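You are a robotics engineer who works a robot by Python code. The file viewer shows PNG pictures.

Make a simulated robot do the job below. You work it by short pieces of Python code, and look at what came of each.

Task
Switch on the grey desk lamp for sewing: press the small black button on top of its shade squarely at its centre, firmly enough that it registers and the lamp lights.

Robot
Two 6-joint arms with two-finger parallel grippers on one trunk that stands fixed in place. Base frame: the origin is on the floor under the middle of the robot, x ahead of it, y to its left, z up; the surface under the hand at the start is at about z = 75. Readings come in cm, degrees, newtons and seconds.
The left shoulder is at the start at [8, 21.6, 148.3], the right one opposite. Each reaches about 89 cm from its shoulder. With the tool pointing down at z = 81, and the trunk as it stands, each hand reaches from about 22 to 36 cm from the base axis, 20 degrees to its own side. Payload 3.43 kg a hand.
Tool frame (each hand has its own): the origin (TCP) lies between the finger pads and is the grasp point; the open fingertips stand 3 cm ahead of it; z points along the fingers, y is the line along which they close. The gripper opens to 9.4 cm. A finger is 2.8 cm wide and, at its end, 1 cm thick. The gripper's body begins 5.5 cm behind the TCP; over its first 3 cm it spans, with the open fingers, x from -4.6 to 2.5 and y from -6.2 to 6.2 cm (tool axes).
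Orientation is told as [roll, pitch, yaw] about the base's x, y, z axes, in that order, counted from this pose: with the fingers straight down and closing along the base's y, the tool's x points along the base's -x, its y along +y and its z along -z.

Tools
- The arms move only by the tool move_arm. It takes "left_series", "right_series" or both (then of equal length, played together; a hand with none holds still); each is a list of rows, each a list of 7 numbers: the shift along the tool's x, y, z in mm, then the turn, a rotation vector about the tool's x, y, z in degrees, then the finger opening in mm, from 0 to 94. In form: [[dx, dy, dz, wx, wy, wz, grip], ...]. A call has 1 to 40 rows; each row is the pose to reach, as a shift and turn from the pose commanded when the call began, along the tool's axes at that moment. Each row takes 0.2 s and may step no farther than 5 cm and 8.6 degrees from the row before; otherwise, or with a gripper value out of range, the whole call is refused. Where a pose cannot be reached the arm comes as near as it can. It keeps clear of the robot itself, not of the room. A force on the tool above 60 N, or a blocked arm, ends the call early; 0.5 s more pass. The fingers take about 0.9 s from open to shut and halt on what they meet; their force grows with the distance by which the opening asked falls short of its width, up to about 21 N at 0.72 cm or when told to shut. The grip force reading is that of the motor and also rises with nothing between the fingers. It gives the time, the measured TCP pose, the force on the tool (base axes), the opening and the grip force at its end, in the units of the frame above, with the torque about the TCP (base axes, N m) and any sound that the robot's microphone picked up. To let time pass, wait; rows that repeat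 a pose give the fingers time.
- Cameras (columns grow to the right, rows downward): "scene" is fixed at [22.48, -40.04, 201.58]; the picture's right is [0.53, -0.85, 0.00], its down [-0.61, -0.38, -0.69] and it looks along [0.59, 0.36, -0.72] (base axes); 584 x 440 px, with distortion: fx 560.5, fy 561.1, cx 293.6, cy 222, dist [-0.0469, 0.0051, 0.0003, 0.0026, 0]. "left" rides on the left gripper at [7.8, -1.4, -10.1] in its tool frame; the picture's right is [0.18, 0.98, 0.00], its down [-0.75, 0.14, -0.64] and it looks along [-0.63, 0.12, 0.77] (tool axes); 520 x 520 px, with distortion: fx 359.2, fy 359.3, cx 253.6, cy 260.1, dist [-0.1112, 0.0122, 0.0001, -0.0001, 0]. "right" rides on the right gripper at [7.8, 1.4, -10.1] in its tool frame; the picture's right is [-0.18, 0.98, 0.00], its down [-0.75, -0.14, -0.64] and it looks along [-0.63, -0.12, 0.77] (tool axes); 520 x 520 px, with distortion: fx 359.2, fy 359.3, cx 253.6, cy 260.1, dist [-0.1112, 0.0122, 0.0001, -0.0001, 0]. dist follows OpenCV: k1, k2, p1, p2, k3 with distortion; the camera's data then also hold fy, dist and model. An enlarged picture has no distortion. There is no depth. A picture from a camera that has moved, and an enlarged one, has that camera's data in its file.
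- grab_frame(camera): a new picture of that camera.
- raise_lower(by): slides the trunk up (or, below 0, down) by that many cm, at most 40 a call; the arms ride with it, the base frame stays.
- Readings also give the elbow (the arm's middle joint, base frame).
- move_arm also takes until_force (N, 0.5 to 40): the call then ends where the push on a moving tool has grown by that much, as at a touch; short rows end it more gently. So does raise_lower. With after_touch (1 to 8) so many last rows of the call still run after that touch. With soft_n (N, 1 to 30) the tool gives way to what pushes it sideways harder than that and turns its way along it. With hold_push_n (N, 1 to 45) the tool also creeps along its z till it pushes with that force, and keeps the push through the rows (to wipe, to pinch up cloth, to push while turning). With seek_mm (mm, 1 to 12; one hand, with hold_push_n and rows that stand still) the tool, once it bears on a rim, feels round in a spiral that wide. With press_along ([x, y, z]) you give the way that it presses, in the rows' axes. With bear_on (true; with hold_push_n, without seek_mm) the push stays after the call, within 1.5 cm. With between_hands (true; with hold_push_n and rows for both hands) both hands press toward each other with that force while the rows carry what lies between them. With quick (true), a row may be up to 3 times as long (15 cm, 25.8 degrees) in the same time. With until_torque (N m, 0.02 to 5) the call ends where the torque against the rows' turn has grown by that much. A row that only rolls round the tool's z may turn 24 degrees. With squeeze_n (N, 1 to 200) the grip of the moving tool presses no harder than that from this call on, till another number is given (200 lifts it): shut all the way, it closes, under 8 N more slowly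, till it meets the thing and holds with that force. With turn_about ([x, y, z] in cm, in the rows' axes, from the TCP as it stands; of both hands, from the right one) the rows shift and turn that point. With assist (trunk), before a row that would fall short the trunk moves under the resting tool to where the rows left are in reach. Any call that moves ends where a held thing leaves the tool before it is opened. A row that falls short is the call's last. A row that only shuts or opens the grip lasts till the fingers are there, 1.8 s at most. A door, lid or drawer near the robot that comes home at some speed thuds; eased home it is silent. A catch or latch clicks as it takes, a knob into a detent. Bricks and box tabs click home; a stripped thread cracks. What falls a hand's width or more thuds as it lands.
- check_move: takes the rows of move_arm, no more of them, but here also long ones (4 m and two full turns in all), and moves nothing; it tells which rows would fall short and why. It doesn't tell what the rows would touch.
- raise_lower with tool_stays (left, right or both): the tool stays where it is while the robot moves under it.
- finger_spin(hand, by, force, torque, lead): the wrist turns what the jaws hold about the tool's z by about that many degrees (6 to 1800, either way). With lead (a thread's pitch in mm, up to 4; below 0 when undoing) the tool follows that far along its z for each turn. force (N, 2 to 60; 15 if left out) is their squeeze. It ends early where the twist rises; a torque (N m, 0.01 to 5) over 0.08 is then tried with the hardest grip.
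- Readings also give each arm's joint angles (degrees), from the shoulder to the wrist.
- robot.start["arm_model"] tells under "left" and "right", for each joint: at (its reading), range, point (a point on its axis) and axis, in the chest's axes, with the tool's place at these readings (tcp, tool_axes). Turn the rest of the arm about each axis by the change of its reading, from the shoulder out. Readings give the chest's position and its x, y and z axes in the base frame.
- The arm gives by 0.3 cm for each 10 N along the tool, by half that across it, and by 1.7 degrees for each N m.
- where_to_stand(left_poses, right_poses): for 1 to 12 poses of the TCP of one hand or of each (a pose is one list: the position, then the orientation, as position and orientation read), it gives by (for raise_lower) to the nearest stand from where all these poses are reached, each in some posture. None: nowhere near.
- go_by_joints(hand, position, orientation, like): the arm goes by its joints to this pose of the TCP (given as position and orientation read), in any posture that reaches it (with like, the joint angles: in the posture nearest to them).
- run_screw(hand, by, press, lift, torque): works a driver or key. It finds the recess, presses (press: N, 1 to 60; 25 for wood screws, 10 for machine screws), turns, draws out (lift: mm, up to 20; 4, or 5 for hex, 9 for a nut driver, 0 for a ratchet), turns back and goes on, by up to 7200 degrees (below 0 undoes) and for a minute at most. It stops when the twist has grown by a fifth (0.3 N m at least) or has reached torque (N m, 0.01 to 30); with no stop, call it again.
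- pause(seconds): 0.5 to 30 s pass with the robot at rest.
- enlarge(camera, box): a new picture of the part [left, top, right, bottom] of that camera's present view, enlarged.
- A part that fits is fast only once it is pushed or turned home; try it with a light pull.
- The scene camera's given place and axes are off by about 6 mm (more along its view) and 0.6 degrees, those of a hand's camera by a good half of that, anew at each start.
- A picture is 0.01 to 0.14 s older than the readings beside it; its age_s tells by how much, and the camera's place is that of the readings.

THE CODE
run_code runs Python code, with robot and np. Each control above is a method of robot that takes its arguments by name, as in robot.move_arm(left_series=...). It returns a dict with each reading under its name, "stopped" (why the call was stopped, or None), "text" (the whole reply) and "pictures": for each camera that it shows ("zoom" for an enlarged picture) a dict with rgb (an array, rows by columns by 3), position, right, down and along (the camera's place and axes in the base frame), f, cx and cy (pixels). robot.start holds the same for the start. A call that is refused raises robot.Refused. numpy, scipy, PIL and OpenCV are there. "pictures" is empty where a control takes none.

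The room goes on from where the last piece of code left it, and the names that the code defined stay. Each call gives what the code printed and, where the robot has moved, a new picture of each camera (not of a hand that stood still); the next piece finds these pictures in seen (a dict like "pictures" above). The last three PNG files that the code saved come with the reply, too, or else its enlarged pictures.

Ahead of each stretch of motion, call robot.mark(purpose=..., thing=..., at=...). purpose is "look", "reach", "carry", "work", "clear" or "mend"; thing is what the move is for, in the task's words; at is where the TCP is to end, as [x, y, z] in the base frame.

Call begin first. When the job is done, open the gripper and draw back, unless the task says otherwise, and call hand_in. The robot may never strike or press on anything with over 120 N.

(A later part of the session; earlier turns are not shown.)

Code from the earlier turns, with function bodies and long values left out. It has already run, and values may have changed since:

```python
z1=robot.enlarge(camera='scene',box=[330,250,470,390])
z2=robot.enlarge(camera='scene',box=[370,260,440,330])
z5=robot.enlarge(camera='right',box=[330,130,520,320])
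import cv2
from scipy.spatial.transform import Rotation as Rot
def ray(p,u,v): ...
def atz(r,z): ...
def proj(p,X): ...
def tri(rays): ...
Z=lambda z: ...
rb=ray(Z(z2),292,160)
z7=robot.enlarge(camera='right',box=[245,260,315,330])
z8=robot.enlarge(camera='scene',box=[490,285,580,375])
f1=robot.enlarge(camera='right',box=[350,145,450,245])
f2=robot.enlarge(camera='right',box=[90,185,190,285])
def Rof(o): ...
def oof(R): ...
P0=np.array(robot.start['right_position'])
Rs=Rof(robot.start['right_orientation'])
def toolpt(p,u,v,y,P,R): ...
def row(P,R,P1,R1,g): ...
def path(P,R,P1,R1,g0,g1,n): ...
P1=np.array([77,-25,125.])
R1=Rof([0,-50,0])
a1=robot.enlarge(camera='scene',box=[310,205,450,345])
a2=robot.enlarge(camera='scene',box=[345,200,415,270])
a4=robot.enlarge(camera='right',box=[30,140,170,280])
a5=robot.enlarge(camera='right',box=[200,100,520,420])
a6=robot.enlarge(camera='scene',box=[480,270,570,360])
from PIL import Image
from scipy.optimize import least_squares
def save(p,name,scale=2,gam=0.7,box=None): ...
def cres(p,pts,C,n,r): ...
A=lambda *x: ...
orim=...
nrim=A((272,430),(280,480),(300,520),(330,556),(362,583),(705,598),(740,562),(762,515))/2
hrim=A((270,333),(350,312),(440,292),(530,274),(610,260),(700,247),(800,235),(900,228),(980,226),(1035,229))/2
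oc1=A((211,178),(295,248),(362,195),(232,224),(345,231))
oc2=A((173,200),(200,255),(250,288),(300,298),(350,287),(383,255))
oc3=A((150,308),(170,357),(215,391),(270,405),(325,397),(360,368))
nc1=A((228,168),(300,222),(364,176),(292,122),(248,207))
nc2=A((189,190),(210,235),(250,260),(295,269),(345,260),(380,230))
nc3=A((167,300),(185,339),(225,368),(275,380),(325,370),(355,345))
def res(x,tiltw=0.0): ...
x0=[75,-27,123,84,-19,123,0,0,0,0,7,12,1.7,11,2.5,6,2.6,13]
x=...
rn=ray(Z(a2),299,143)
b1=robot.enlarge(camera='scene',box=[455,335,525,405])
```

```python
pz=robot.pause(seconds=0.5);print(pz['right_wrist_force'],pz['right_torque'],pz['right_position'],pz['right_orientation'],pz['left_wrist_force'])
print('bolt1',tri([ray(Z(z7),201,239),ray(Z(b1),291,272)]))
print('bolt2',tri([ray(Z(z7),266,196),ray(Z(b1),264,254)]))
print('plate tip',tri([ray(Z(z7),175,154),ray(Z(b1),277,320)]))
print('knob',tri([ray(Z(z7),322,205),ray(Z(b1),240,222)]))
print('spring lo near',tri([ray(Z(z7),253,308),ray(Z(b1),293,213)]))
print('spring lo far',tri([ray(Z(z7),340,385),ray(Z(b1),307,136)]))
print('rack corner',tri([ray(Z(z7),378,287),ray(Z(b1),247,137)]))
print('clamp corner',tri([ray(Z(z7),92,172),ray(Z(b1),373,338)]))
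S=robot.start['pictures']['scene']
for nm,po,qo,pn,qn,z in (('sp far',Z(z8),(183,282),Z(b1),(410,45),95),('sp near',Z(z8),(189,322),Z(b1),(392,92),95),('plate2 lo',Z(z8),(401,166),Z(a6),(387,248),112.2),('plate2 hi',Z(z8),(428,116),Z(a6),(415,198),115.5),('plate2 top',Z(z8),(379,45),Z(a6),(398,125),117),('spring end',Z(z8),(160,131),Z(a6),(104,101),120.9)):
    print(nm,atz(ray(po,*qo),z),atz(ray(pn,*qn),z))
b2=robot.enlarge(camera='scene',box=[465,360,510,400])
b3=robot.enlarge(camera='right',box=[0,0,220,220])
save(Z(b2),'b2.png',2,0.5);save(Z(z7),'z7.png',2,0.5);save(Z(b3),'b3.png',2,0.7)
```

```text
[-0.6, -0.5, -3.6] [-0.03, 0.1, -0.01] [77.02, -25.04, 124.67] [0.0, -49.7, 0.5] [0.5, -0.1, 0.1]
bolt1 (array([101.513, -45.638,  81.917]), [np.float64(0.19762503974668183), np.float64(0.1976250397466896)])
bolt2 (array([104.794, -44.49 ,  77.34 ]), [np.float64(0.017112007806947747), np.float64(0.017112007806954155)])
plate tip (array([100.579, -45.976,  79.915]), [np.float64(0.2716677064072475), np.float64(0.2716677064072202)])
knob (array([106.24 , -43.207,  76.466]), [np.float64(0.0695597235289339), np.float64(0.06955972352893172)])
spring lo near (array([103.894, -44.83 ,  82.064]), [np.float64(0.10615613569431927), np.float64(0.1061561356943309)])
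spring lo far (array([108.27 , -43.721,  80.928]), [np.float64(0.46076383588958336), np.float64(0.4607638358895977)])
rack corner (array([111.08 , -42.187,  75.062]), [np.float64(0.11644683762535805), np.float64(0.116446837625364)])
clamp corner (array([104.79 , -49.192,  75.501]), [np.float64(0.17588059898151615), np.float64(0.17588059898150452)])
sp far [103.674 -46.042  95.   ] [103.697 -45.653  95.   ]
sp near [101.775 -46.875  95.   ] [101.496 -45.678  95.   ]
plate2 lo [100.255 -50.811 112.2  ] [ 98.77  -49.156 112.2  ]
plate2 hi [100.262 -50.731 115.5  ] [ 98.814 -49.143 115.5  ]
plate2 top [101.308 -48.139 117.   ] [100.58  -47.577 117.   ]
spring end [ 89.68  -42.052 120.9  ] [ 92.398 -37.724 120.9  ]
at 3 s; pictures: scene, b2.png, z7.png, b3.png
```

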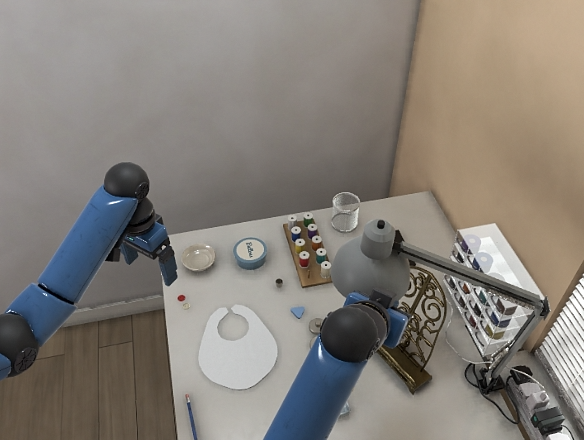

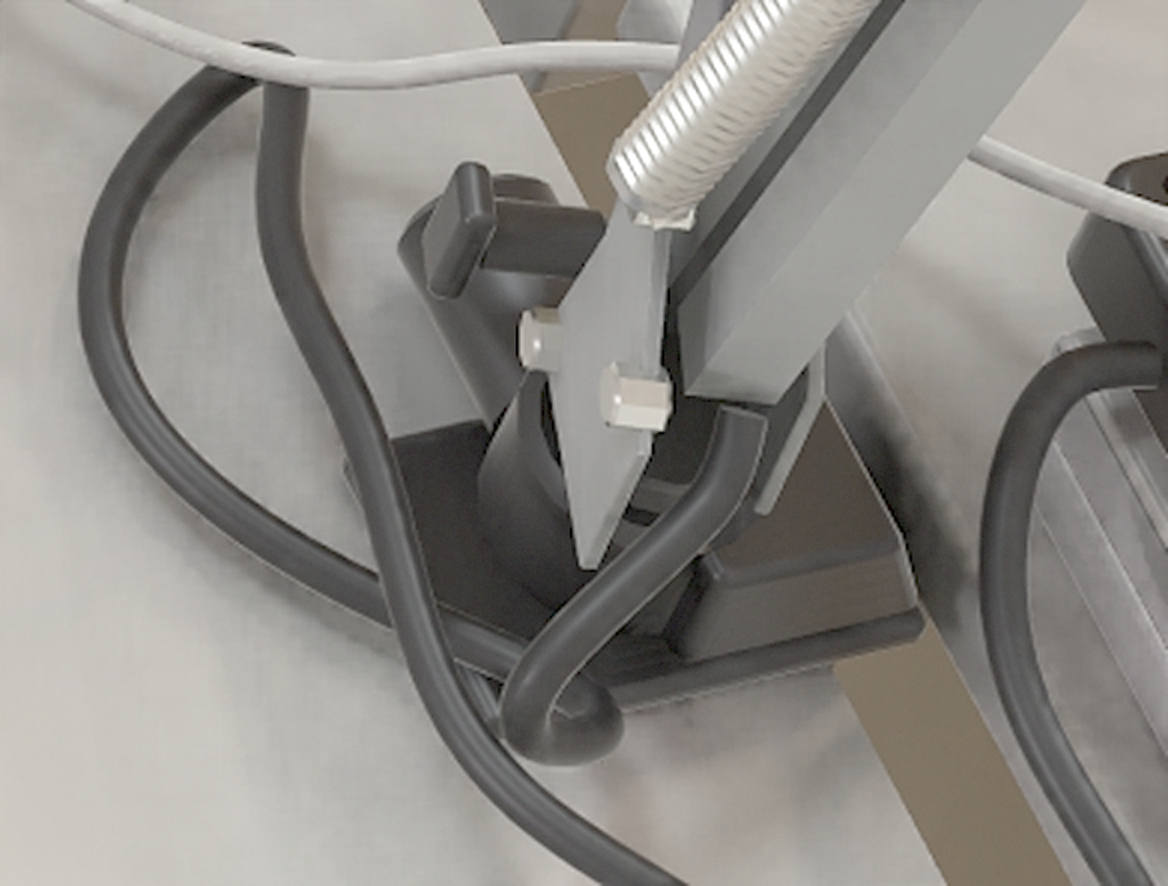

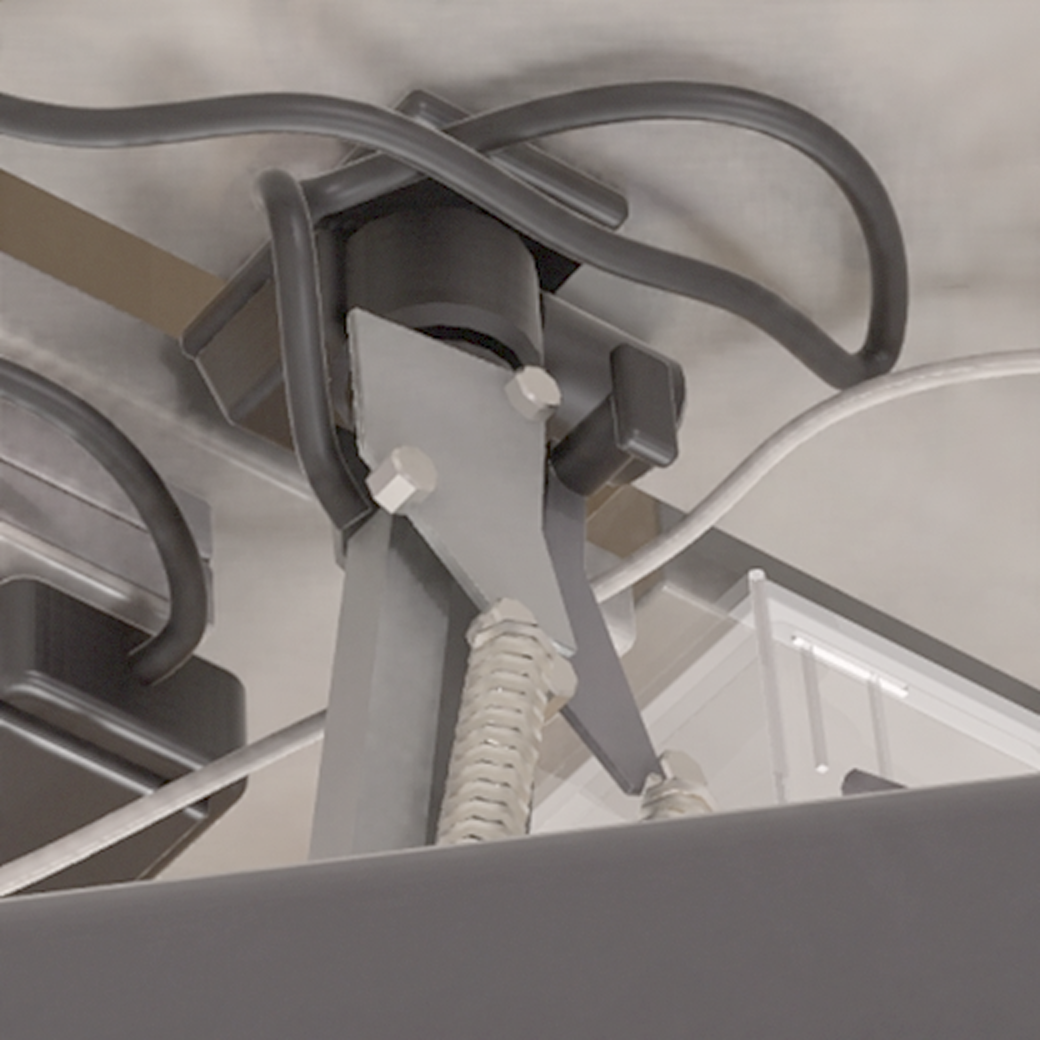

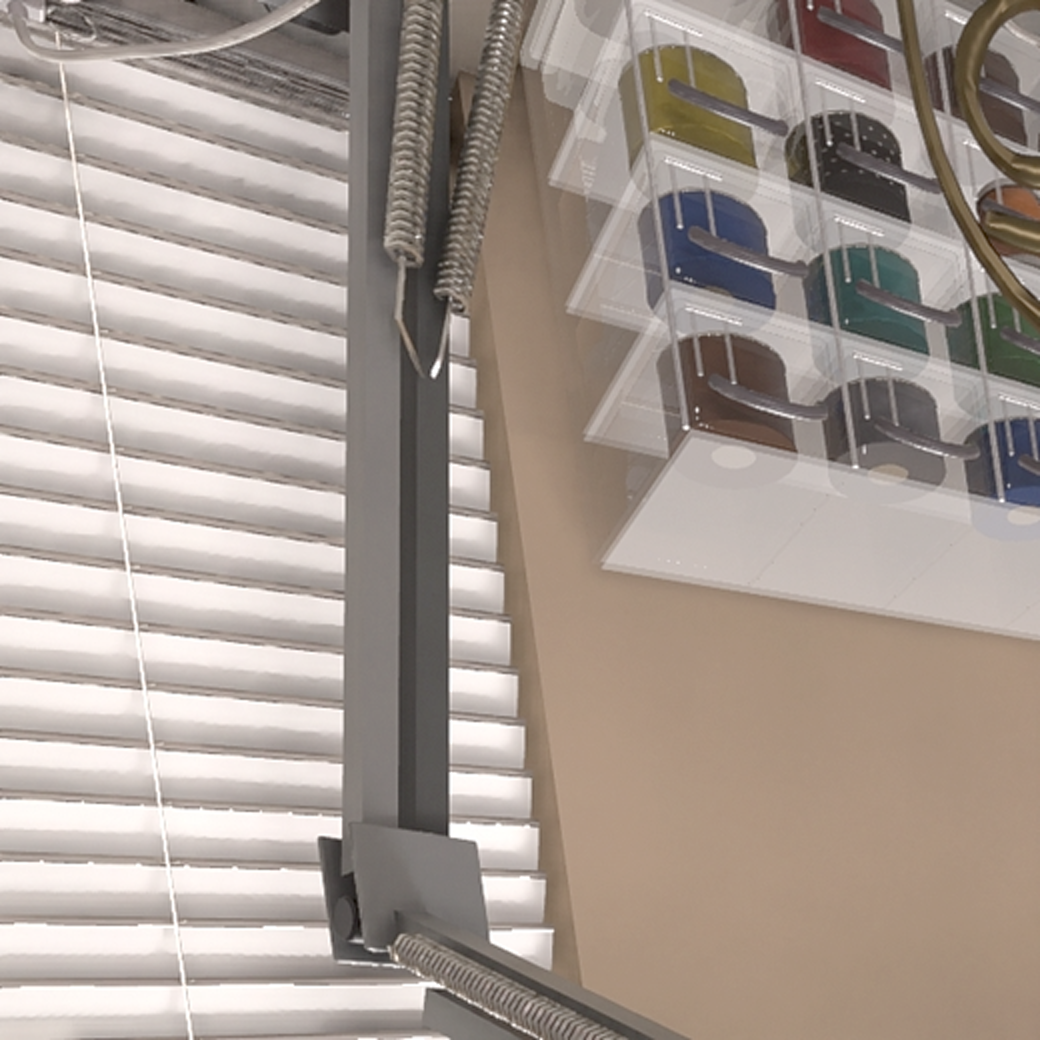

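```python
P2=np.array([70.5,-26.5,124.7]);R2=R1
rows=path(P1,R1,P2,R2,0,0,9)
robot.mark(purpose='mend',thing='grey desk lamp: free the fingers from the shade',at=[float(x) for x in P2])
m2=robot.move_arm(right_series=rows);print(m2['text'])
c1=robot.enlarge(camera='scene',box=[310,205,450,345])
c2=robot.enlarge(camera='scene',box=[345,200,415,270])
c3=robot.enlarge(camera='right',box=[200,100,520,420])
```

```text
time_s: 5.6
left_position: [68.19, 21.54, 117.03]
left_orientation: [0.0, 0.0, 0.0]
left_wrist_force: [-0.4, 0.3, -0.1]
left_torque: [0.01, 0.02, -0.03]
left_opening: 9.4
left_grasp_force: 0.0
left_joint angles: [0.0, 49.3, 0.0, 65.9, 0.0, -115.1, 0.0]
left_elbow: [37.83, 21.71, 127.61]
right_position: [70.47, -26.49, 124.62]
right_orientation: [0.0, -49.9, 0.4]
right_wrist_force: [-0.5, -0.3, 0.8]
right_torque: [0.0, 0.0, 0.0]
right_opening: 0.0
right_grasp_force: 16.0
right_joint angles: [6.1, 30.0, 0.0, 103.2, 5.0, -83.5, -4.8]
right_elbow: [29.09, -23.94, 118.88]
right joints allow a turn about the tool's z of: [170.0, -160.0]
trunk travel left (down, up): [-81.4, 2.6]
chest position: [0.01, -0.08, 148.28]
chest axes: [[1.0, 0.0, -0.0003], [0.0, 1.0, 0.0], [0.0003, 0.0, 1.0]]
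at 6 s; pictures: scene, right, 087_zoom.png, 088_zoom.png, 089_zoom.png
```

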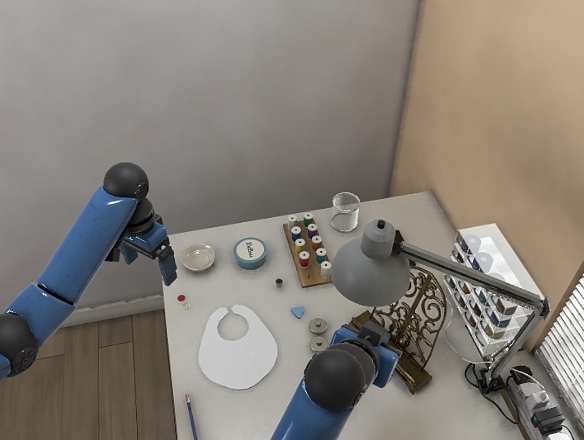

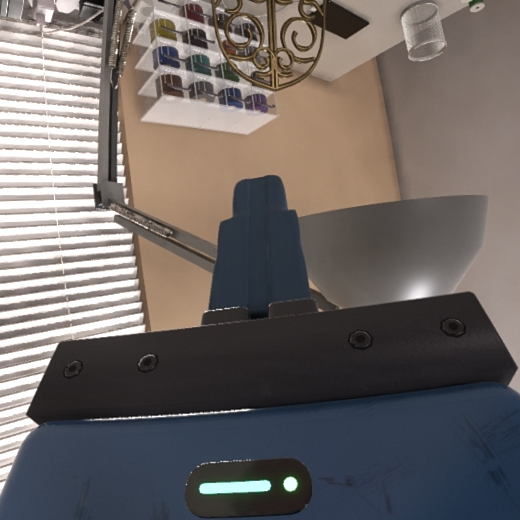

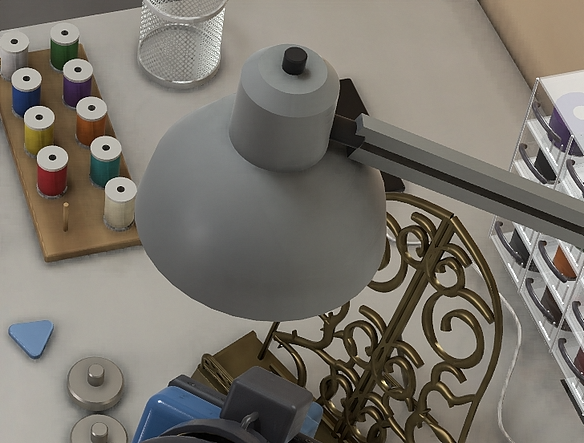

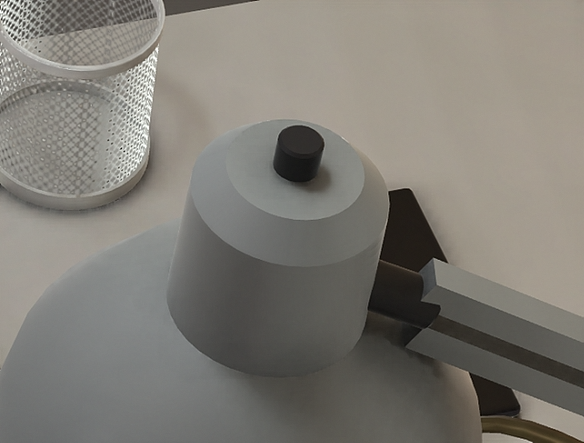

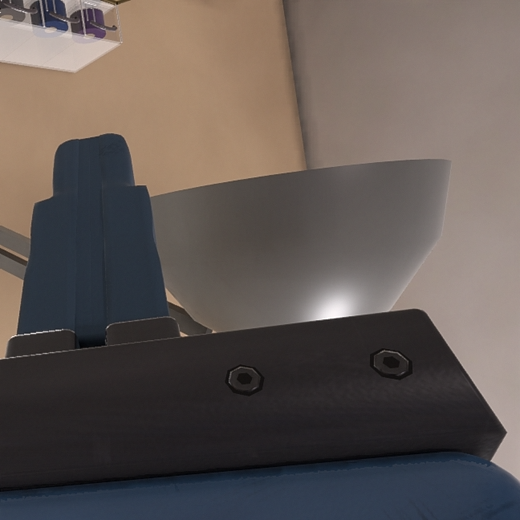

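```python
print('open',toolpt(Z(f1),117,93,4.7,P0,Rs))
# corrected cameras: hand (tool-frame shift + turn), scene (shift + turn)
def fixcam(p,kind,c):
    q=dict(p);M=np.array([p['right'],p['down'],p['along']]).T
    t,w=(c[0:3],c[3:6]) if kind=='h' else (c[6:9],c[9:12])
    q['position']=p['position']+M@t
    M2=M@Rot.from_rotvec(w,degrees=True).as_matrix()
    q['right'],q['down'],q['along']=M2.T
    return q
pairs=[[(Z(z7),'h',(378,287)),(Z(b1),'s',(247,137))],[(Z(z7),'h',(92,172)),(Z(b1),'s',(373,338))],[(Z(z5),'h',(438,138)),(Z(z1),'s',(40,347))],
[(Z(z5),'h',(470,198)),(Z(z1),'s',(36.5,286))],[(Z(z5),'h',(499,251)),(Z(z1),'s',(33,228))],
[(Z(a4),'h',(375,336)),(Z(a6),'s',(104,101))],[(Z(a4),'h',(114,123)),(Z(a6),'s',(347,244))],[(Z(a4),'h',(88,135)),(Z(a6),'s',(387,248))],[(Z(a4),'h',(101,238)),(Z(a6),'s',(415,198))]]
tips=[(Z(f1),(117,93),(1.35,4.7,2.95)),(Z(f1),(108,378),(-1.35,4.7,2.95)),(Z(f2),(314,70),(1.35,-4.7,2.95)),(Z(f2),(418,312),(-1.35,-4.7,2.95))]
def calres(c):
    o=list(c/np.array([.25]*3+[.25]*3+[.4,.4,.7]+[.4]*3))
    for pr in pairs:
        rs=[ray(fixcam(p,k,c),*uv) for p,k,uv in pr]
        n=np.cross(rs[0][1],rs[1][1]);n/=np.linalg.norm(n)
        o.append((rs[0][0]-rs[1][0])@n/0.12)
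    for p,uv,t in tips: o+=list((proj(fixcam(p,'h',c),P0+Rs@np.array(t))-uv)/8)
    return np.array(o)
s=least_squares(calres,np.zeros(12));cal=s.x;print(cal,s.fun)
save(Z(c1),'c1.png');save(Z(c3),'c3.png')
```

```text
open [1.708 4.7   1.815]
[-0.421 -0.079 -0.37  -0.028 -0.06   0.003 -0.093 -0.274 -0.252 -0.076
  0.056 -0.412] [-1.683 -0.315 -1.478 -0.113 -0.24   0.012 -0.234 -0.685 -0.36  -0.19
  0.141 -1.031 -0.069 -0.44   0.607 -0.212 -0.094  0.301  0.385  0.411
 -0.273  0.158  0.428  0.04  -0.931 -0.354 -0.175 -0.249  0.515]
at 6 s; pictures: c1.png, c3.png
```

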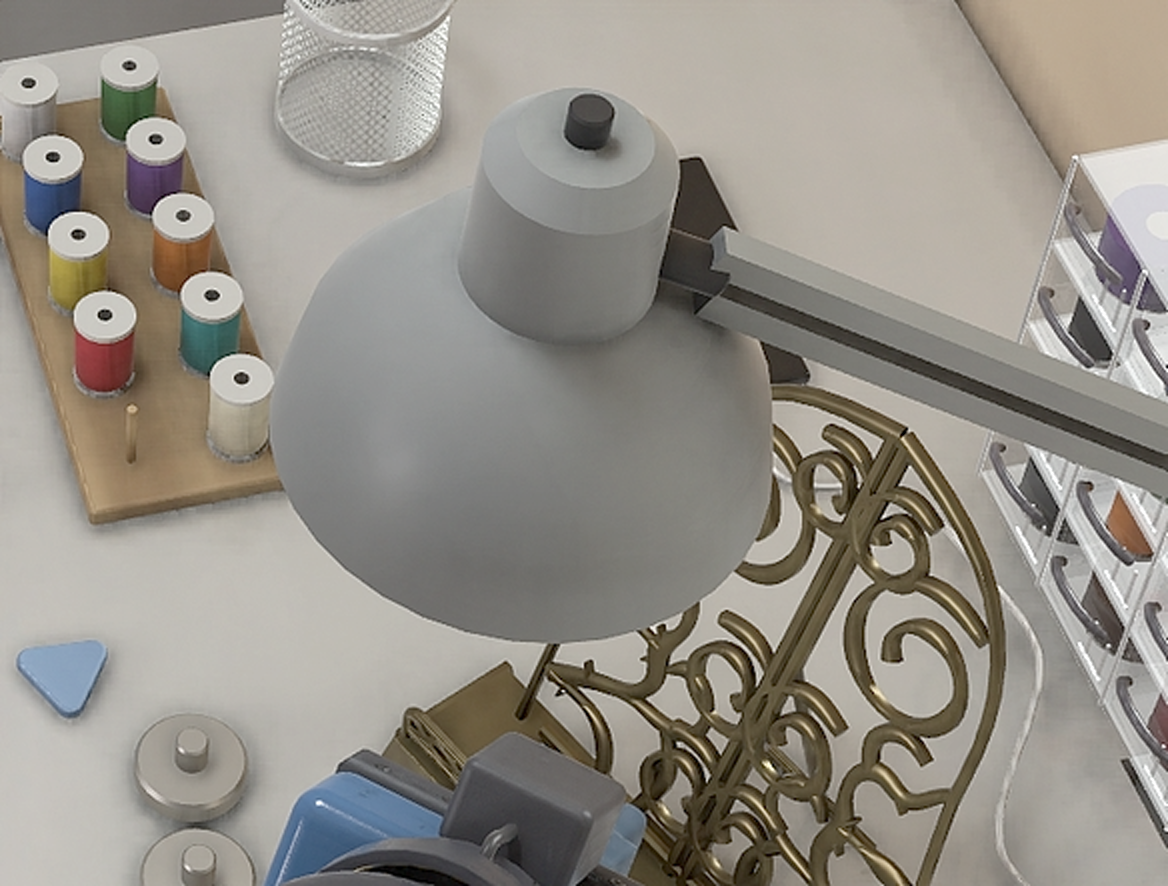

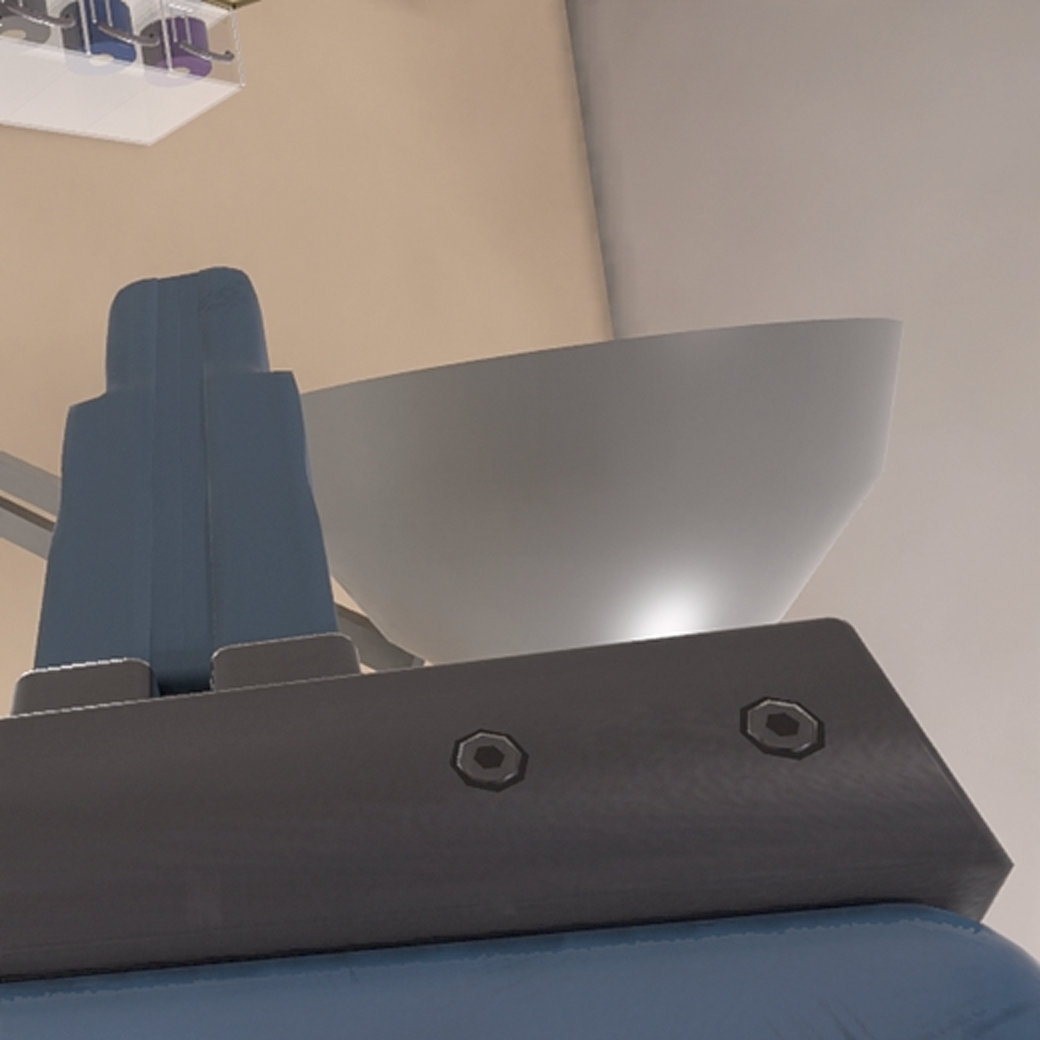

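```python
H=lambda z:fixcam(Z(z),'h',cal);SC=lambda z:fixcam(Z(z),'s',cal)
nrim2=A((272,430),(280,480),(300,520),(330,556),(362,583),(415,614),(480,635),(550,642),(620,634),(680,611),(740,562),(762,515))/2
hrim2=A((302,393),(380,378),(480,360),(600,341),(700,329),(800,320),(860,318),(902,321))/2
dd=np.array([1,-2.5])
def res(x):
    Co,Cn=x[0:3],x[3:6];no=np.array([x[6],x[7],1]);nn=np.array([x[8],x[9],1]);no/=np.linalg.norm(no);nn/=np.linalg.norm(nn)
    r,h1,r1,h2,r2,h3,r3,hb=x[10:18]
    o=[]
    o+=cres(SC(z1),orim,Co,no,r)+cres(SC(c1),nrim2,Cn,nn,r)+cres(H(c3),hrim2,Cn,nn,r)
    th=np.linspace(0,2*np.pi,361);a=np.cross(nn,[0,1,0]);a/=np.linalg.norm(a);b=np.cross(nn,a)
    o.append(proj(H(c3),Cn+r*(np.outer(np.cos(th),a)+np.outer(np.sin(th),b)))[:,0].max()-451)
    for p,C,n,cs,bt in ((SC(z2),Co,no,(oc1,oc2,oc3),(292.5,161)),(SC(c2),Cn,nn,(nc1+dd,nc2+dd,nc3+dd),(300,140.5))):
        for c,h,rr in zip(cs,(h1,h2,h3),(r1,r2,r3)): o+=cres(p,c,C+h*n,n,rr)
        o+=list(proj(p,C+hb*n)-bt)
    return np.array(o)
s=least_squares(res,x);x=s.x;print(x,np.sqrt(np.mean(s.fun**2)))
Co,Cn=x[0:3],x[3:6];no=np.array([x[6],x[7],1]);nn=np.array([x[8],x[9],1]);no/=np.linalg.norm(no);nn/=np.linalg.norm(nn)
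Bo=Co+x[17]*no;Bn=Cn+x[17]*nn;print('button old',Bo,'now',Bn)
print('swivel',tri([ray(H(z7),222,172),ray(SC(b2),285,225)]))
# hand point cloud
def boxpts(x0,x1,y0,y1,z0,z1,st=0.7):
    g=[np.linspace(a,b,max(2,int((b-a)/st)+1)) for a,b in ((x0,x1),(y0,y1),(z0,z1))]
    return np.array(np.meshgrid(*g)).reshape(3,-1).T
def handpts(g):
    h=g/20
    return np.vstack([boxpts(-1.4,1.4,h,h+1,0.8,3),boxpts(-1.4,1.4,-h-1,-h,0.8,3),boxpts(-1.5,1.5,h,h+1.4,-5.5,0.8),boxpts(-1.5,1.5,-h-1.4,-h,-5.5,0.8),boxpts(-4.6,2.5,-6.2,6.2,-8.5,-5.5),boxpts(-6,4.5,-7,7,-22,-8.5,1.5),boxpts(5,10.5,-1.5,4.5,-13.5,-8,1)])
def lampdist(Q,C,n,E):
    d=Q-C;h=d@n;r=np.linalg.norm(d-np.outer(h,n),axis=1)
    prof=np.array([(0,0),(7.1,0),(6.9,2.8),(5,5.8),(2.75,7.4),(2.6,11.7),(1.75,12.5),(.6,12.5),(.6,13.6),(0,13.6)],np.float32)
    pr=np.vstack([prof,prof[::-1]*[-1,1]]).astype(np.float32)
    ds=np.array([-cv2.pointPolygonTest(pr,(float(a),float(b)),True) for a,b in zip(r,h)])
    a=C+9.5*n;e=E-a;t=np.clip((Q-a)@e/(e@e),0.1,1);da=np.linalg.norm(Q-a-np.outer(t,e),axis=1)-1.5
    return ds.min(),da.min()
E=np.array([99.6,-48.4,115.5])
Rg=Rof([0,-60,-45]);G=Cn+10.4*nn;P3=G-9*Rg[:,2];print(G,P3)
def bez(Pa,Pc,Pb,Ra,Rb,g0,g1,n):
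    out=[];w=Rot.from_matrix(Ra.T@Rb).as_rotvec()
    for i in range(1,n+1):
        s=0.5-0.5*np.cos(np.pi*i/n)
        out.append(((1-s)**2*Pa+2*s*(1-s)*np.array(Pc)+s*s*Pb,Ra@Rot.from_rotvec(w*s).as_matrix(),g0+(g1-g0)*s))
    return out
def torows(P,R,poses): return [[float(v) for v in row(P,R,p,r,g)] for p,r,g in poses]
poses=bez(P2,[68,-22,139],P3,R2,Rg,0,85,13)
for p,r,g in poses+[(G-k*Rg[:,2],Rg,85) for k in (6,3,0)]+[(G,Rg,54)]: print(p,round(g),np.array(lampdist(p+handpts(g)@r.T,Cn,nn,E)))
rows=torows(P2,R2,poses)
print(robot.check_move(right_series=rows+torows(P2,R2,[(G,Rg,85),(Co+10.4*no,Rof([0,-60,-24]),85)]))['text'])
```

```text
[ 74.62  -27.575 122.231  83.537 -18.696 122.894  -0.02    0.005  -0.
  -0.028   7.018  12.678   1.766  11.814   2.571   7.532   2.723  13.718] 1.5329200055425432
button old [ 74.346 -27.509 135.947] now [ 83.535 -19.074 136.607]
swivel (array([105.163, -45.798,  75.806]), [np.float64(0.2810502813507404), np.float64(0.28105028135076304)])
[ 83.535 -18.983 133.29 ] [ 78.024 -13.471 137.79 ]
[ 70.43  -26.368 125.112] 1 [ 4.897 12.105]
[ 70.255 -25.971 126.287] 5 [ 4.82  11.599]
[ 70.069 -25.305 128.051] 11 [ 4.824 10.916]
[ 70.004 -24.368 130.153] 18 [ 5.384 10.262]
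[ 70.191 -23.176 132.314] 27 [5.828 9.76 ]
[ 70.723 -21.763 134.277] 37 [5.944 9.429]
[ 71.63  -20.193 135.855] 48 [4.974 9.237]
[ 72.859 -18.556 136.956] 58 [4.088 9.184]
[ 74.278 -16.967 137.589] 67 [3.765 9.124]
[ 75.701 -15.553 137.849] 74 [3.644 9.206]
[ 76.917 -14.435 137.878] 80 [3.913 9.45 ]
[ 77.735 -13.718 137.822] 84 [4.291 9.199]
[ 78.024 -13.471 137.79 ] 85 [4.451 9.1  ]
[ 79.861 -15.309 136.29 ] 85 [2.348 6.308]
[ 81.698 -17.146 134.79 ] 85 [1.58  3.751]
[ 83.535 -18.983 133.29 ] 85 [1.286 1.989]
[ 83.535 -18.983 133.29 ] 54 [-0.04   0.568]
every row is in reach
at 6 s; pictures: scene
```

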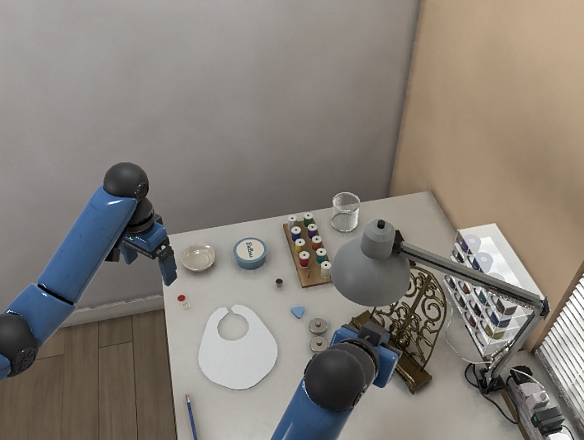

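```python
robot.mark(purpose='mend',thing='grey desk lamp: reach the neck of the shade to swing it back',at=[float(v) for v in P3])
m3=robot.move_arm(right_series=rows);print(m3['text'])
d1=robot.enlarge(camera='right',box=[170,130,370,330])
d2=robot.enlarge(camera='scene',box=[345,200,415,270])
print(proj(H(d1),Bn),proj(H(d1),G))
```

```text
time_s: 8.7
left_position: [68.18, 21.55, 117.03]
left_orientation: [0.0, 0.0, 0.0]
left_wrist_force: [-0.6, -0.2, -1.0]
left_torque: [-0.04, -0.03, -0.03]
left_opening: 9.4
left_grasp_force: 0.0
left_joint angles: [0.0, 49.2, 0.0, 65.9, 0.0, -115.1, 0.0]
left_elbow: [37.83, 21.71, 127.61]
right_position: [78.06, -13.39, 137.74]
right_orientation: [0.1, -60.1, -45.0]
right_wrist_force: [-0.2, -0.8, 0.3]
right_torque: [0.04, 0.0, 0.01]
right_opening: 8.34
right_grasp_force: 0.1
right_joint angles: [-19.8, 58.7, 0.0, 66.7, -51.6, -89.1, 47.5]
right_elbow: [38.7, -10.49, 132.3]
right joints allow a turn about the tool's z of: [120.0, -220.0]
trunk travel left (down, up): [-81.4, 2.6]
chest position: [0.01, -0.06, 148.28]
chest axes: [[1.0, 0.0, -0.0003], [0.0, 1.0, -0.0001], [0.0003, 0.0001, 1.0]]
[247.221 210.105] [226.868  60.338]
at 9 s; pictures: scene, right, 094_zoom.png, 095_zoom.png
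```

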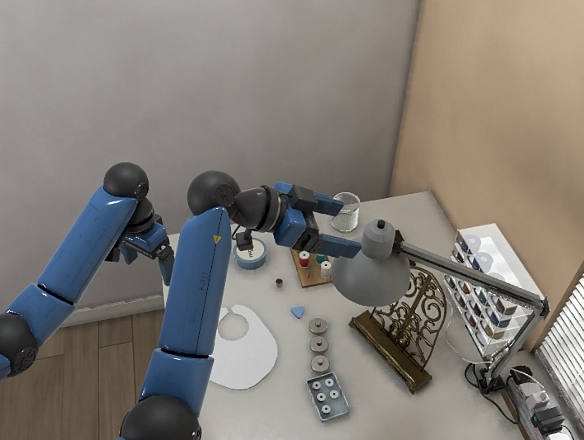

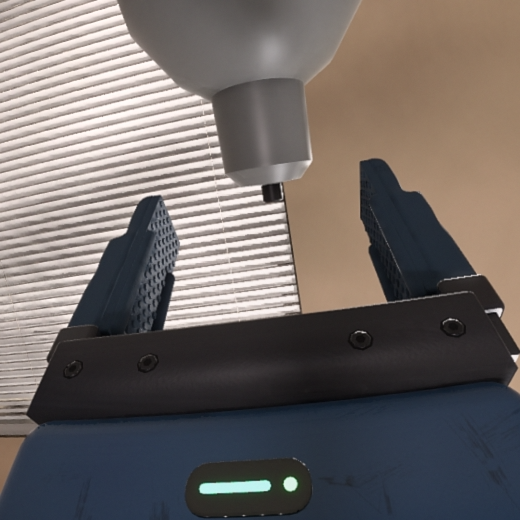

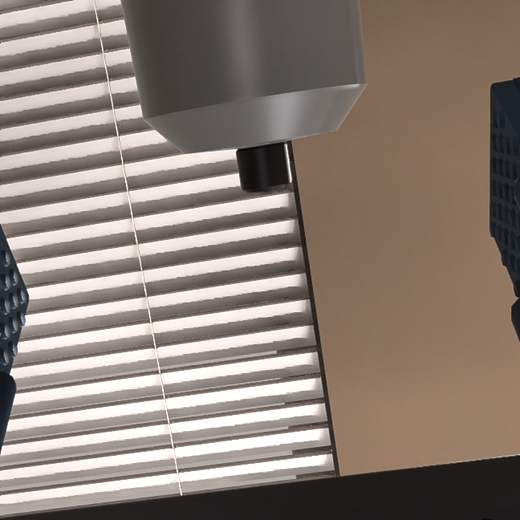

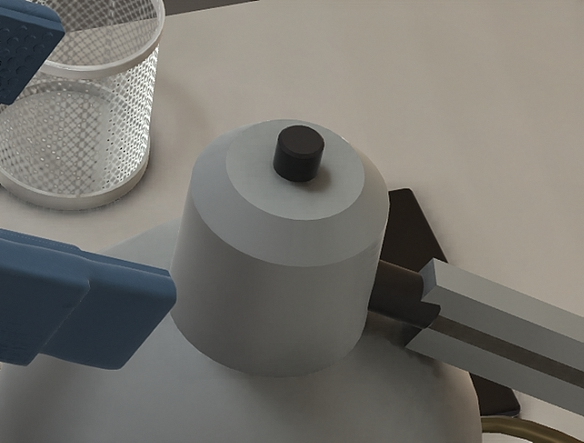

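```python
print(tri([ray(H(d1),266,189),ray(SC(c2),300,140.5)]))
print('cap ring',tri([ray(H(d1),255,102),ray(SC(c2),*proj(SC(c2),Cn+x[13]*nn))]),Cn+x[13]*nn)
Pm=np.array(m3['right_position']);Rm=Rof(m3['right_orientation'])
d3=robot.enlarge(camera='scene',box=[295,185,385,265])
im=cv2.resize(Z(d3)['rgb'],None,fx=2,fy=2,interpolation=cv2.INTER_CUBIC)
for sx in (-1.35,1.35):
    for yy in (-4.17,4.17):
        uv=proj(SC(d3),Pm+Rm@[sx,yy,2.95]);print(sx,yy,uv*2+.5);cv2.circle(im,tuple(int(round(v*2+.5)) for v in uv),3,(255,0,0),-1)
Image.fromarray(im).save('d3.png')
```

```text
(array([ 83.999, -18.888, 136.185]), [np.float64(0.03547861355110091), np.float64(0.03547861355109809)])
cap ring (array([ 84.013, -18.843, 134.23 ]), [np.float64(0.04371752374318923), np.float64(0.04371752374320225)]) [ 83.535 -19.022 134.704]
-1.35 -4.17 [829.017 628.533]
-1.35 4.17 [655.171 220.952]
1.35 -4.17 [723.128 754.24 ]
1.35 4.17 [558.35  345.517]
at 9 s; pictures: d3.png
```

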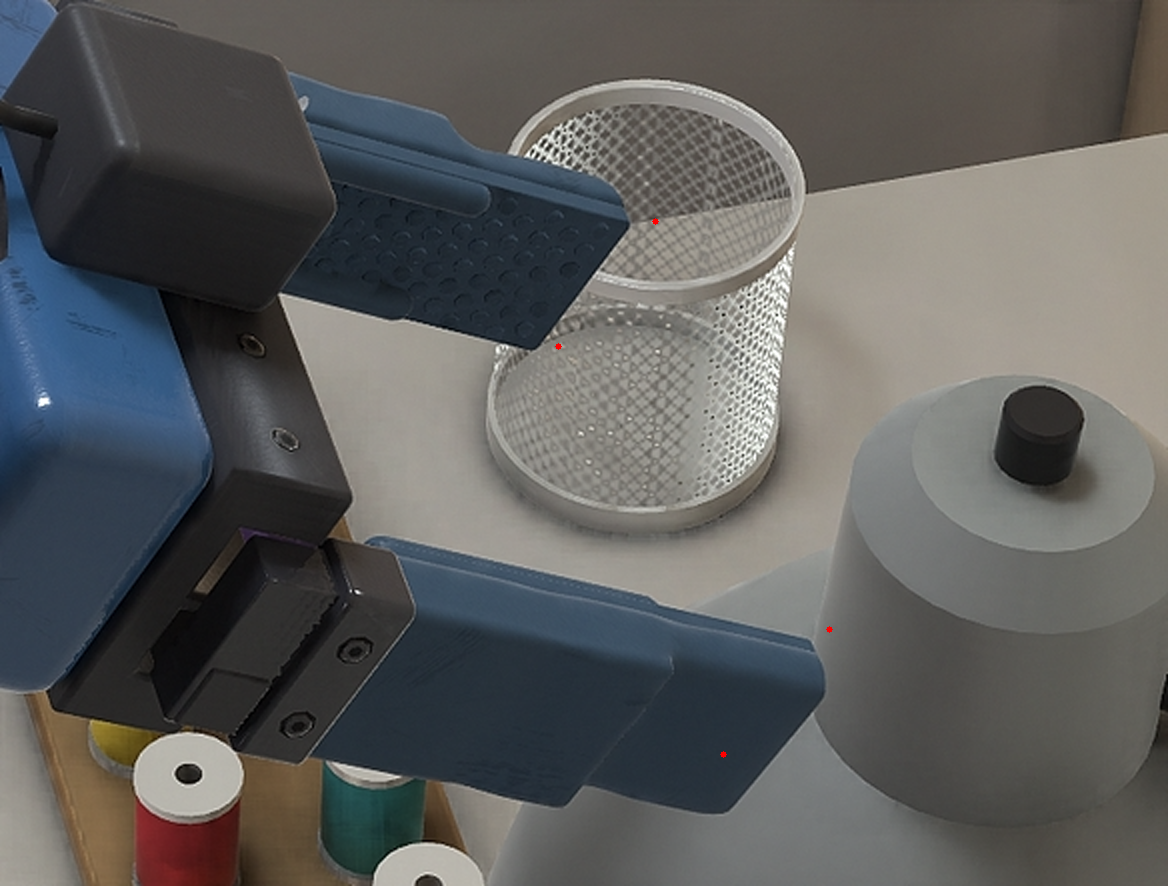

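```python
stips=[(Z(d3),Pm,Rm,(314,113),(-1.35,4.17,2.95)),(Z(d3),Pm,Rm,(268,175),(1.35,4.17,2.95)),(Z(d3),Pm,Rm,(406,320),(-1.35,-4.17,2.95))]
pairs.append([(Z(d1),'h',(266,189)),(Z(c2),'s',(300,140.5))])
def calres2(c):
    o=list(calres(c))
    for p,P,R,uv,t in stips: o+=list((proj(fixcam(p,'s',c),P+R@np.array(t))-uv)/4)
    return np.array(o)
s=least_squares(calres2,cal);cal=s.x;print(cal,s.fun)
def res2(x):
    nn=np.array([x[8],x[9],1]);nn/=np.linalg.norm(nn)
    return np.r_[res(x),proj(H(d1),x[3:6]+x[17]*nn)-(266,189),proj(H(d1),x[3:6]+x[13]*nn)-(255,102)]
s=least_squares(res2,x);x=s.x;print(x,np.sqrt(np.mean(s.fun**2)),s.fun[-4:])
Co,Cn=x[0:3],x[3:6];no=np.array([x[6],x[7],1]);nn=np.array([x[8],x[9],1]);no/=np.linalg.norm(no);nn/=np.linalg.norm(nn)
Bo=Co+x[17]*no;Bn=Cn+x[17]*nn;print('button old',Bo,'now',Bn)
print(tri([ray(H(d1),266,189),ray(SC(c2),300,140.5)]))
```

```text
[-0.396 -0.113 -0.375 -0.163 -0.179  0.116  0.187 -0.463 -0.155 -0.111
  0.067 -0.26 ] [-1.582 -0.453 -1.501 -0.653 -0.717  0.462  0.467 -1.158 -0.221 -0.277
  0.166 -0.651 -0.09  -0.357  0.799 -0.062  0.001  0.597  0.378  0.383
 -0.297  0.154  0.17   0.251  0.136 -1.12  -0.3   -0.037 -0.096  0.559
  0.844  0.2    0.306  0.294 -0.418 -0.503]
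[ 75.475 -27.572 121.155  83.927 -18.756 122.735   0.012   0.011   0.023
  -0.027   7.126  12.404   1.796  11.519   2.6     7.3     2.738  13.48 ] 1.287730152835579 [ 0.042 -0.967 -1.957  0.067]
button old [ 75.632 -27.426 134.633] now [ 84.231 -19.115 136.206]
(array([ 84.203, -19.101, 136.222]), [np.float64(0.009242196363577438), np.float64(0.009242196363583142)])
at 9 s; pictures: none, as the robot has not moved
```

```python
G=Cn+10.2*nn
print(G,lampdist(G+handpts(54)@Rg.T,Cn,nn,E))
rows=path(P3,Rg,G,Rg,85,80,8)
rows+= [rows[-1][:6]+[47.]]*2
robot.mark(purpose='mend',thing='grey desk lamp: take the neck of the shade',at=[float(v) for v in G])
m4=robot.move_arm(right_series=rows);print(m4['text'])
e1=robot.enlarge(camera='scene',box=[330,190,430,270])
```

```text
[ 84.157 -19.028 132.929] (np.float64(-0.016782423047026495), np.float64(0.4561464483058868))
time_s: 12.0
left_position: [68.19, 21.59, 116.94]
left_orientation: [0.0, 0.1, 0.0]
left_wrist_force: [-0.4, 0.5, 0.0]
left_mean force: [0.24, -0.21, 0.08]
left_torque: [0.0, 0.0, -0.01]
left_opening: 9.4
left_grasp_force: 0.0
left_joint angles: [0.0, 49.3, 0.0, 65.9, 0.0, -115.1, 0.0]
left_elbow: [37.83, 21.71, 127.61]
right_position: [84.06, -18.84, 132.71]
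right_orientation: [0.1, -60.0, -45.0]
right_wrist_force: [-1.4, -0.2, 0.2]
right_mean force: [-0.12, -0.4, 0.1]
right_torque: [-0.01, -0.07, -0.05]
right_opening: 5.75
right_grasp_force: 20.2
right_joint angles: [-13.4, 63.5, 0.0, 46.9, -49.7, -75.3, 55.6]
right_elbow: [40.98, -13.53, 135.54]
right joints allow a turn about the tool's z of: [110.0, -220.0]
trunk travel left (down, up): [-81.4, 2.6]
chest position: [0.17, 0.0, 148.23]
chest axes: [[1.0, 0.0, -0.0011], [0.0, 1.0, 0.0002], [0.0011, -0.0002, 1.0]]
at 12 s; pictures: scene, right, 099_zoom.png
```

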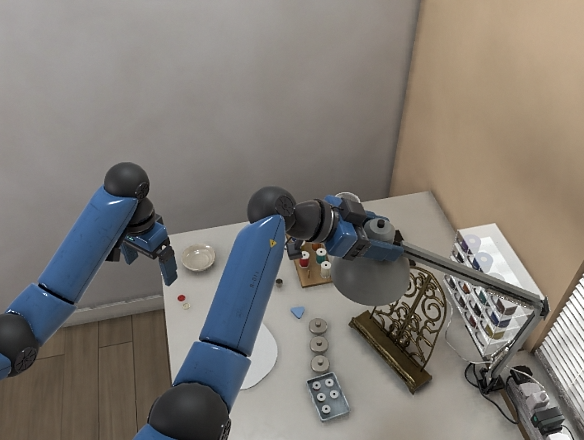

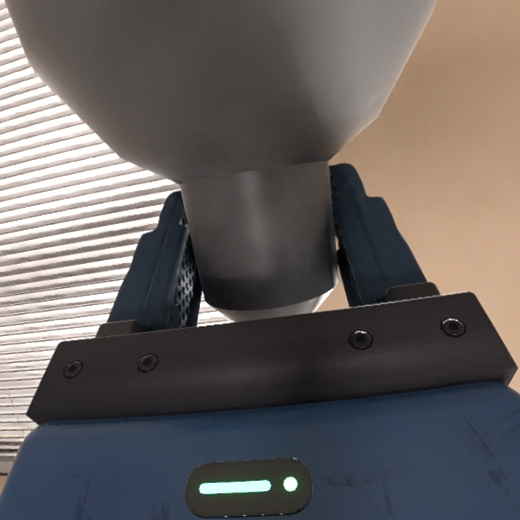

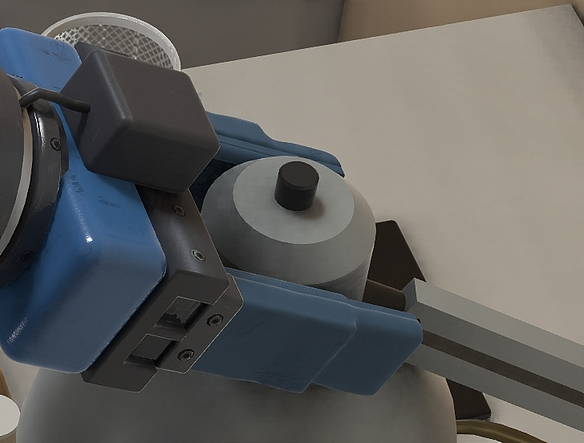

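```python
Bt=atz(ray(SC(z2),292.5,161),135.2);print(Bt)
ax=np.array([103.6,-45.8])
def pol(p): d=p[:2]-ax;return np.array([np.hypot(*d),np.arctan2(d[1],d[0]),p[2]])
G2=G+(Bt-Bn);pa,pb=pol(G),pol(G2);print(pa,pb,np.degrees(pb[1]-pa[1]))
poses=[];n=16
for i in range(1,n+1):
    s_=0.5-0.5*np.cos(np.pi*i/n);q=pa+(pb-pa)*s_
    poses.append((np.r_[ax+q[0]*np.array([np.cos(q[1]),np.sin(q[1])]),q[2]],Rof([0,-60,-45+np.degrees(q[1]-pa[1])]),47))
Rg2=poses[-1][1]
robot.mark(purpose='mend',thing='grey desk lamp: swing it back to its place',at=[float(v) for v in G2])
m5=robot.move_arm(right_series=torows(G,Rg,poses),until_force=15);print(m5['text'])
e2=robot.enlarge(camera='scene',box=[370,260,440,330])
e3=robot.enlarge(camera='scene',box=[490,285,580,375])
```

```text
[ 75.146 -27.517 135.2  ]
[ 33.088   2.199 132.929] [ 33.932   2.569 131.922] 21.23229018881691
time_s: 17.7
left_position: [68.36, 21.53, 116.97]
left_orientation: [0.0, 0.1, 0.0]
left_wrist_force: [-0.3, 0.7, 0.3]
left_torque: [0.01, 0.0, 0.04]
left_opening: 9.4
left_grasp_force: 0.1
left_joint angles: [0.0, 49.3, 0.0, 65.9, 0.0, -115.1, 0.0]
left_elbow: [37.83, 21.71, 127.61]
right_position: [75.32, -27.55, 131.89]
right_orientation: [-1.0, -60.3, -22.4]
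right_wrist_force: [6.0, -3.1, 0.7]
right_torque: [-0.2, 0.14, 0.21]
right_opening: 5.76
right_grasp_force: 21.3
right_joint angles: [-1.4, 38.9, 0.0, 96.0, -22.1, -77.9, 17.2]
right_elbow: [33.37, -20.98, 122.3]
right joints allow a turn about the tool's z of: [150.0, -190.0]
trunk travel left (down, up): [-81.4, 2.6]
chest position: [0.18, -0.14, 148.28]
chest axes: [[1.0, 0.0001, -0.0017], [-0.0001, 1.0, 0.0007], [0.0017, -0.0007, 1.0]]
at 18 s; pictures: scene, right, 102_zoom.png, 103_zoom.png
```

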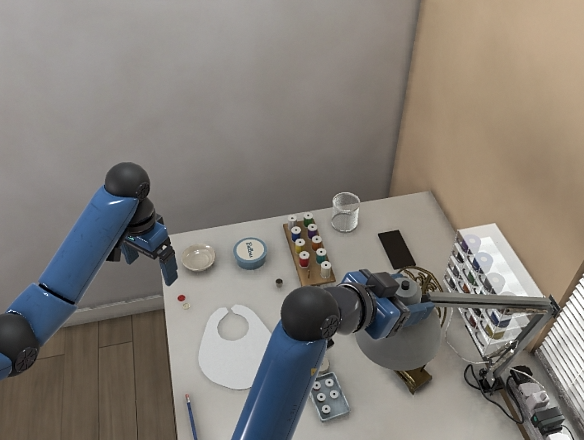

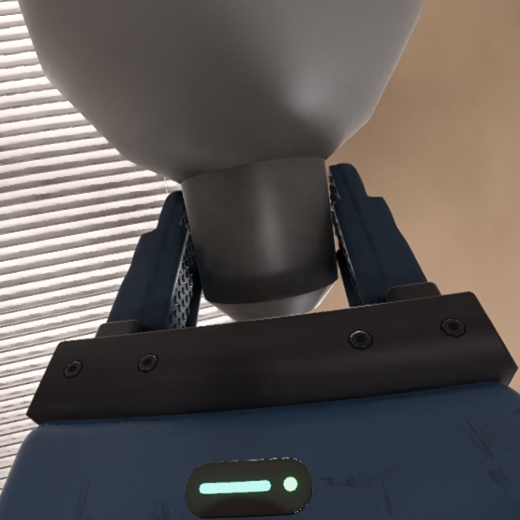

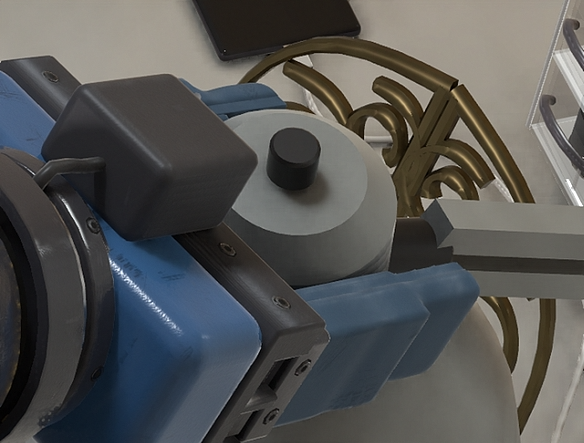

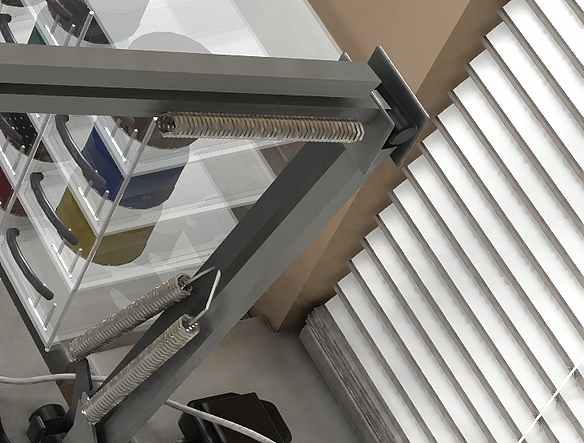

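```python
robot.mark(purpose='mend',thing='grey desk lamp: let go of the shade',at=[float(v) for v in G2])
m6=robot.move_arm(right_series=[[0,0,0,0,0,0,80]]);print(m6['text'])
g1=robot.enlarge(camera='scene',box=[370,260,440,330])
g2=robot.enlarge(camera='scene',box=[330,250,470,390])
g3=robot.enlarge(camera='right',box=[140,110,380,350])
save(Z(g1),'g1.png');save(Z(g2),'g2.png');save(Z(g3),'g3.png',2,0.55)
```

```text
time_s: 20.1
left_position: [68.13, 21.62, 117.06]
left_orientation: [0.0, 0.0, 0.0]
left_wrist_force: [0.3, 0.1, -0.5]
left_mean force: [0.15, 0.07, 0.18]
left_torque: [0.01, 0.07, 0.02]
left_opening: 9.4
left_grasp_force: 0.2
left_joint angles: [0.0, 49.3, 0.0, 65.9, 0.0, -115.1, 0.0]
left_elbow: [37.83, 21.71, 127.61]
right_position: [75.28, -27.53, 131.9]
right_orientation: [0.3, -60.0, -24.1]
right_wrist_force: [-0.3, 0.5, -1.0]
right_mean force: [0.66, -0.13, -0.26]
right_torque: [0.0, 0.02, -0.01]
right_opening: 7.99
right_grasp_force: 0.1
right_joint angles: [-1.4, 39.1, 0.0, 95.5, -22.0, -78.0, 18.1]
right_elbow: [34.0, -21.11, 122.26]
right joints allow a turn about the tool's z of: [150.0, -190.0]
trunk travel left (down, up): [-81.4, 2.6]
chest position: [0.09, -0.0, 148.23]
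chest axes: [[1.0, 0.0, -0.0002], [0.0, 1.0, 0.0], [0.0002, 0.0, 1.0]]
at 20 s; pictures: scene, right, g1.png, g2.png, g3.png
```

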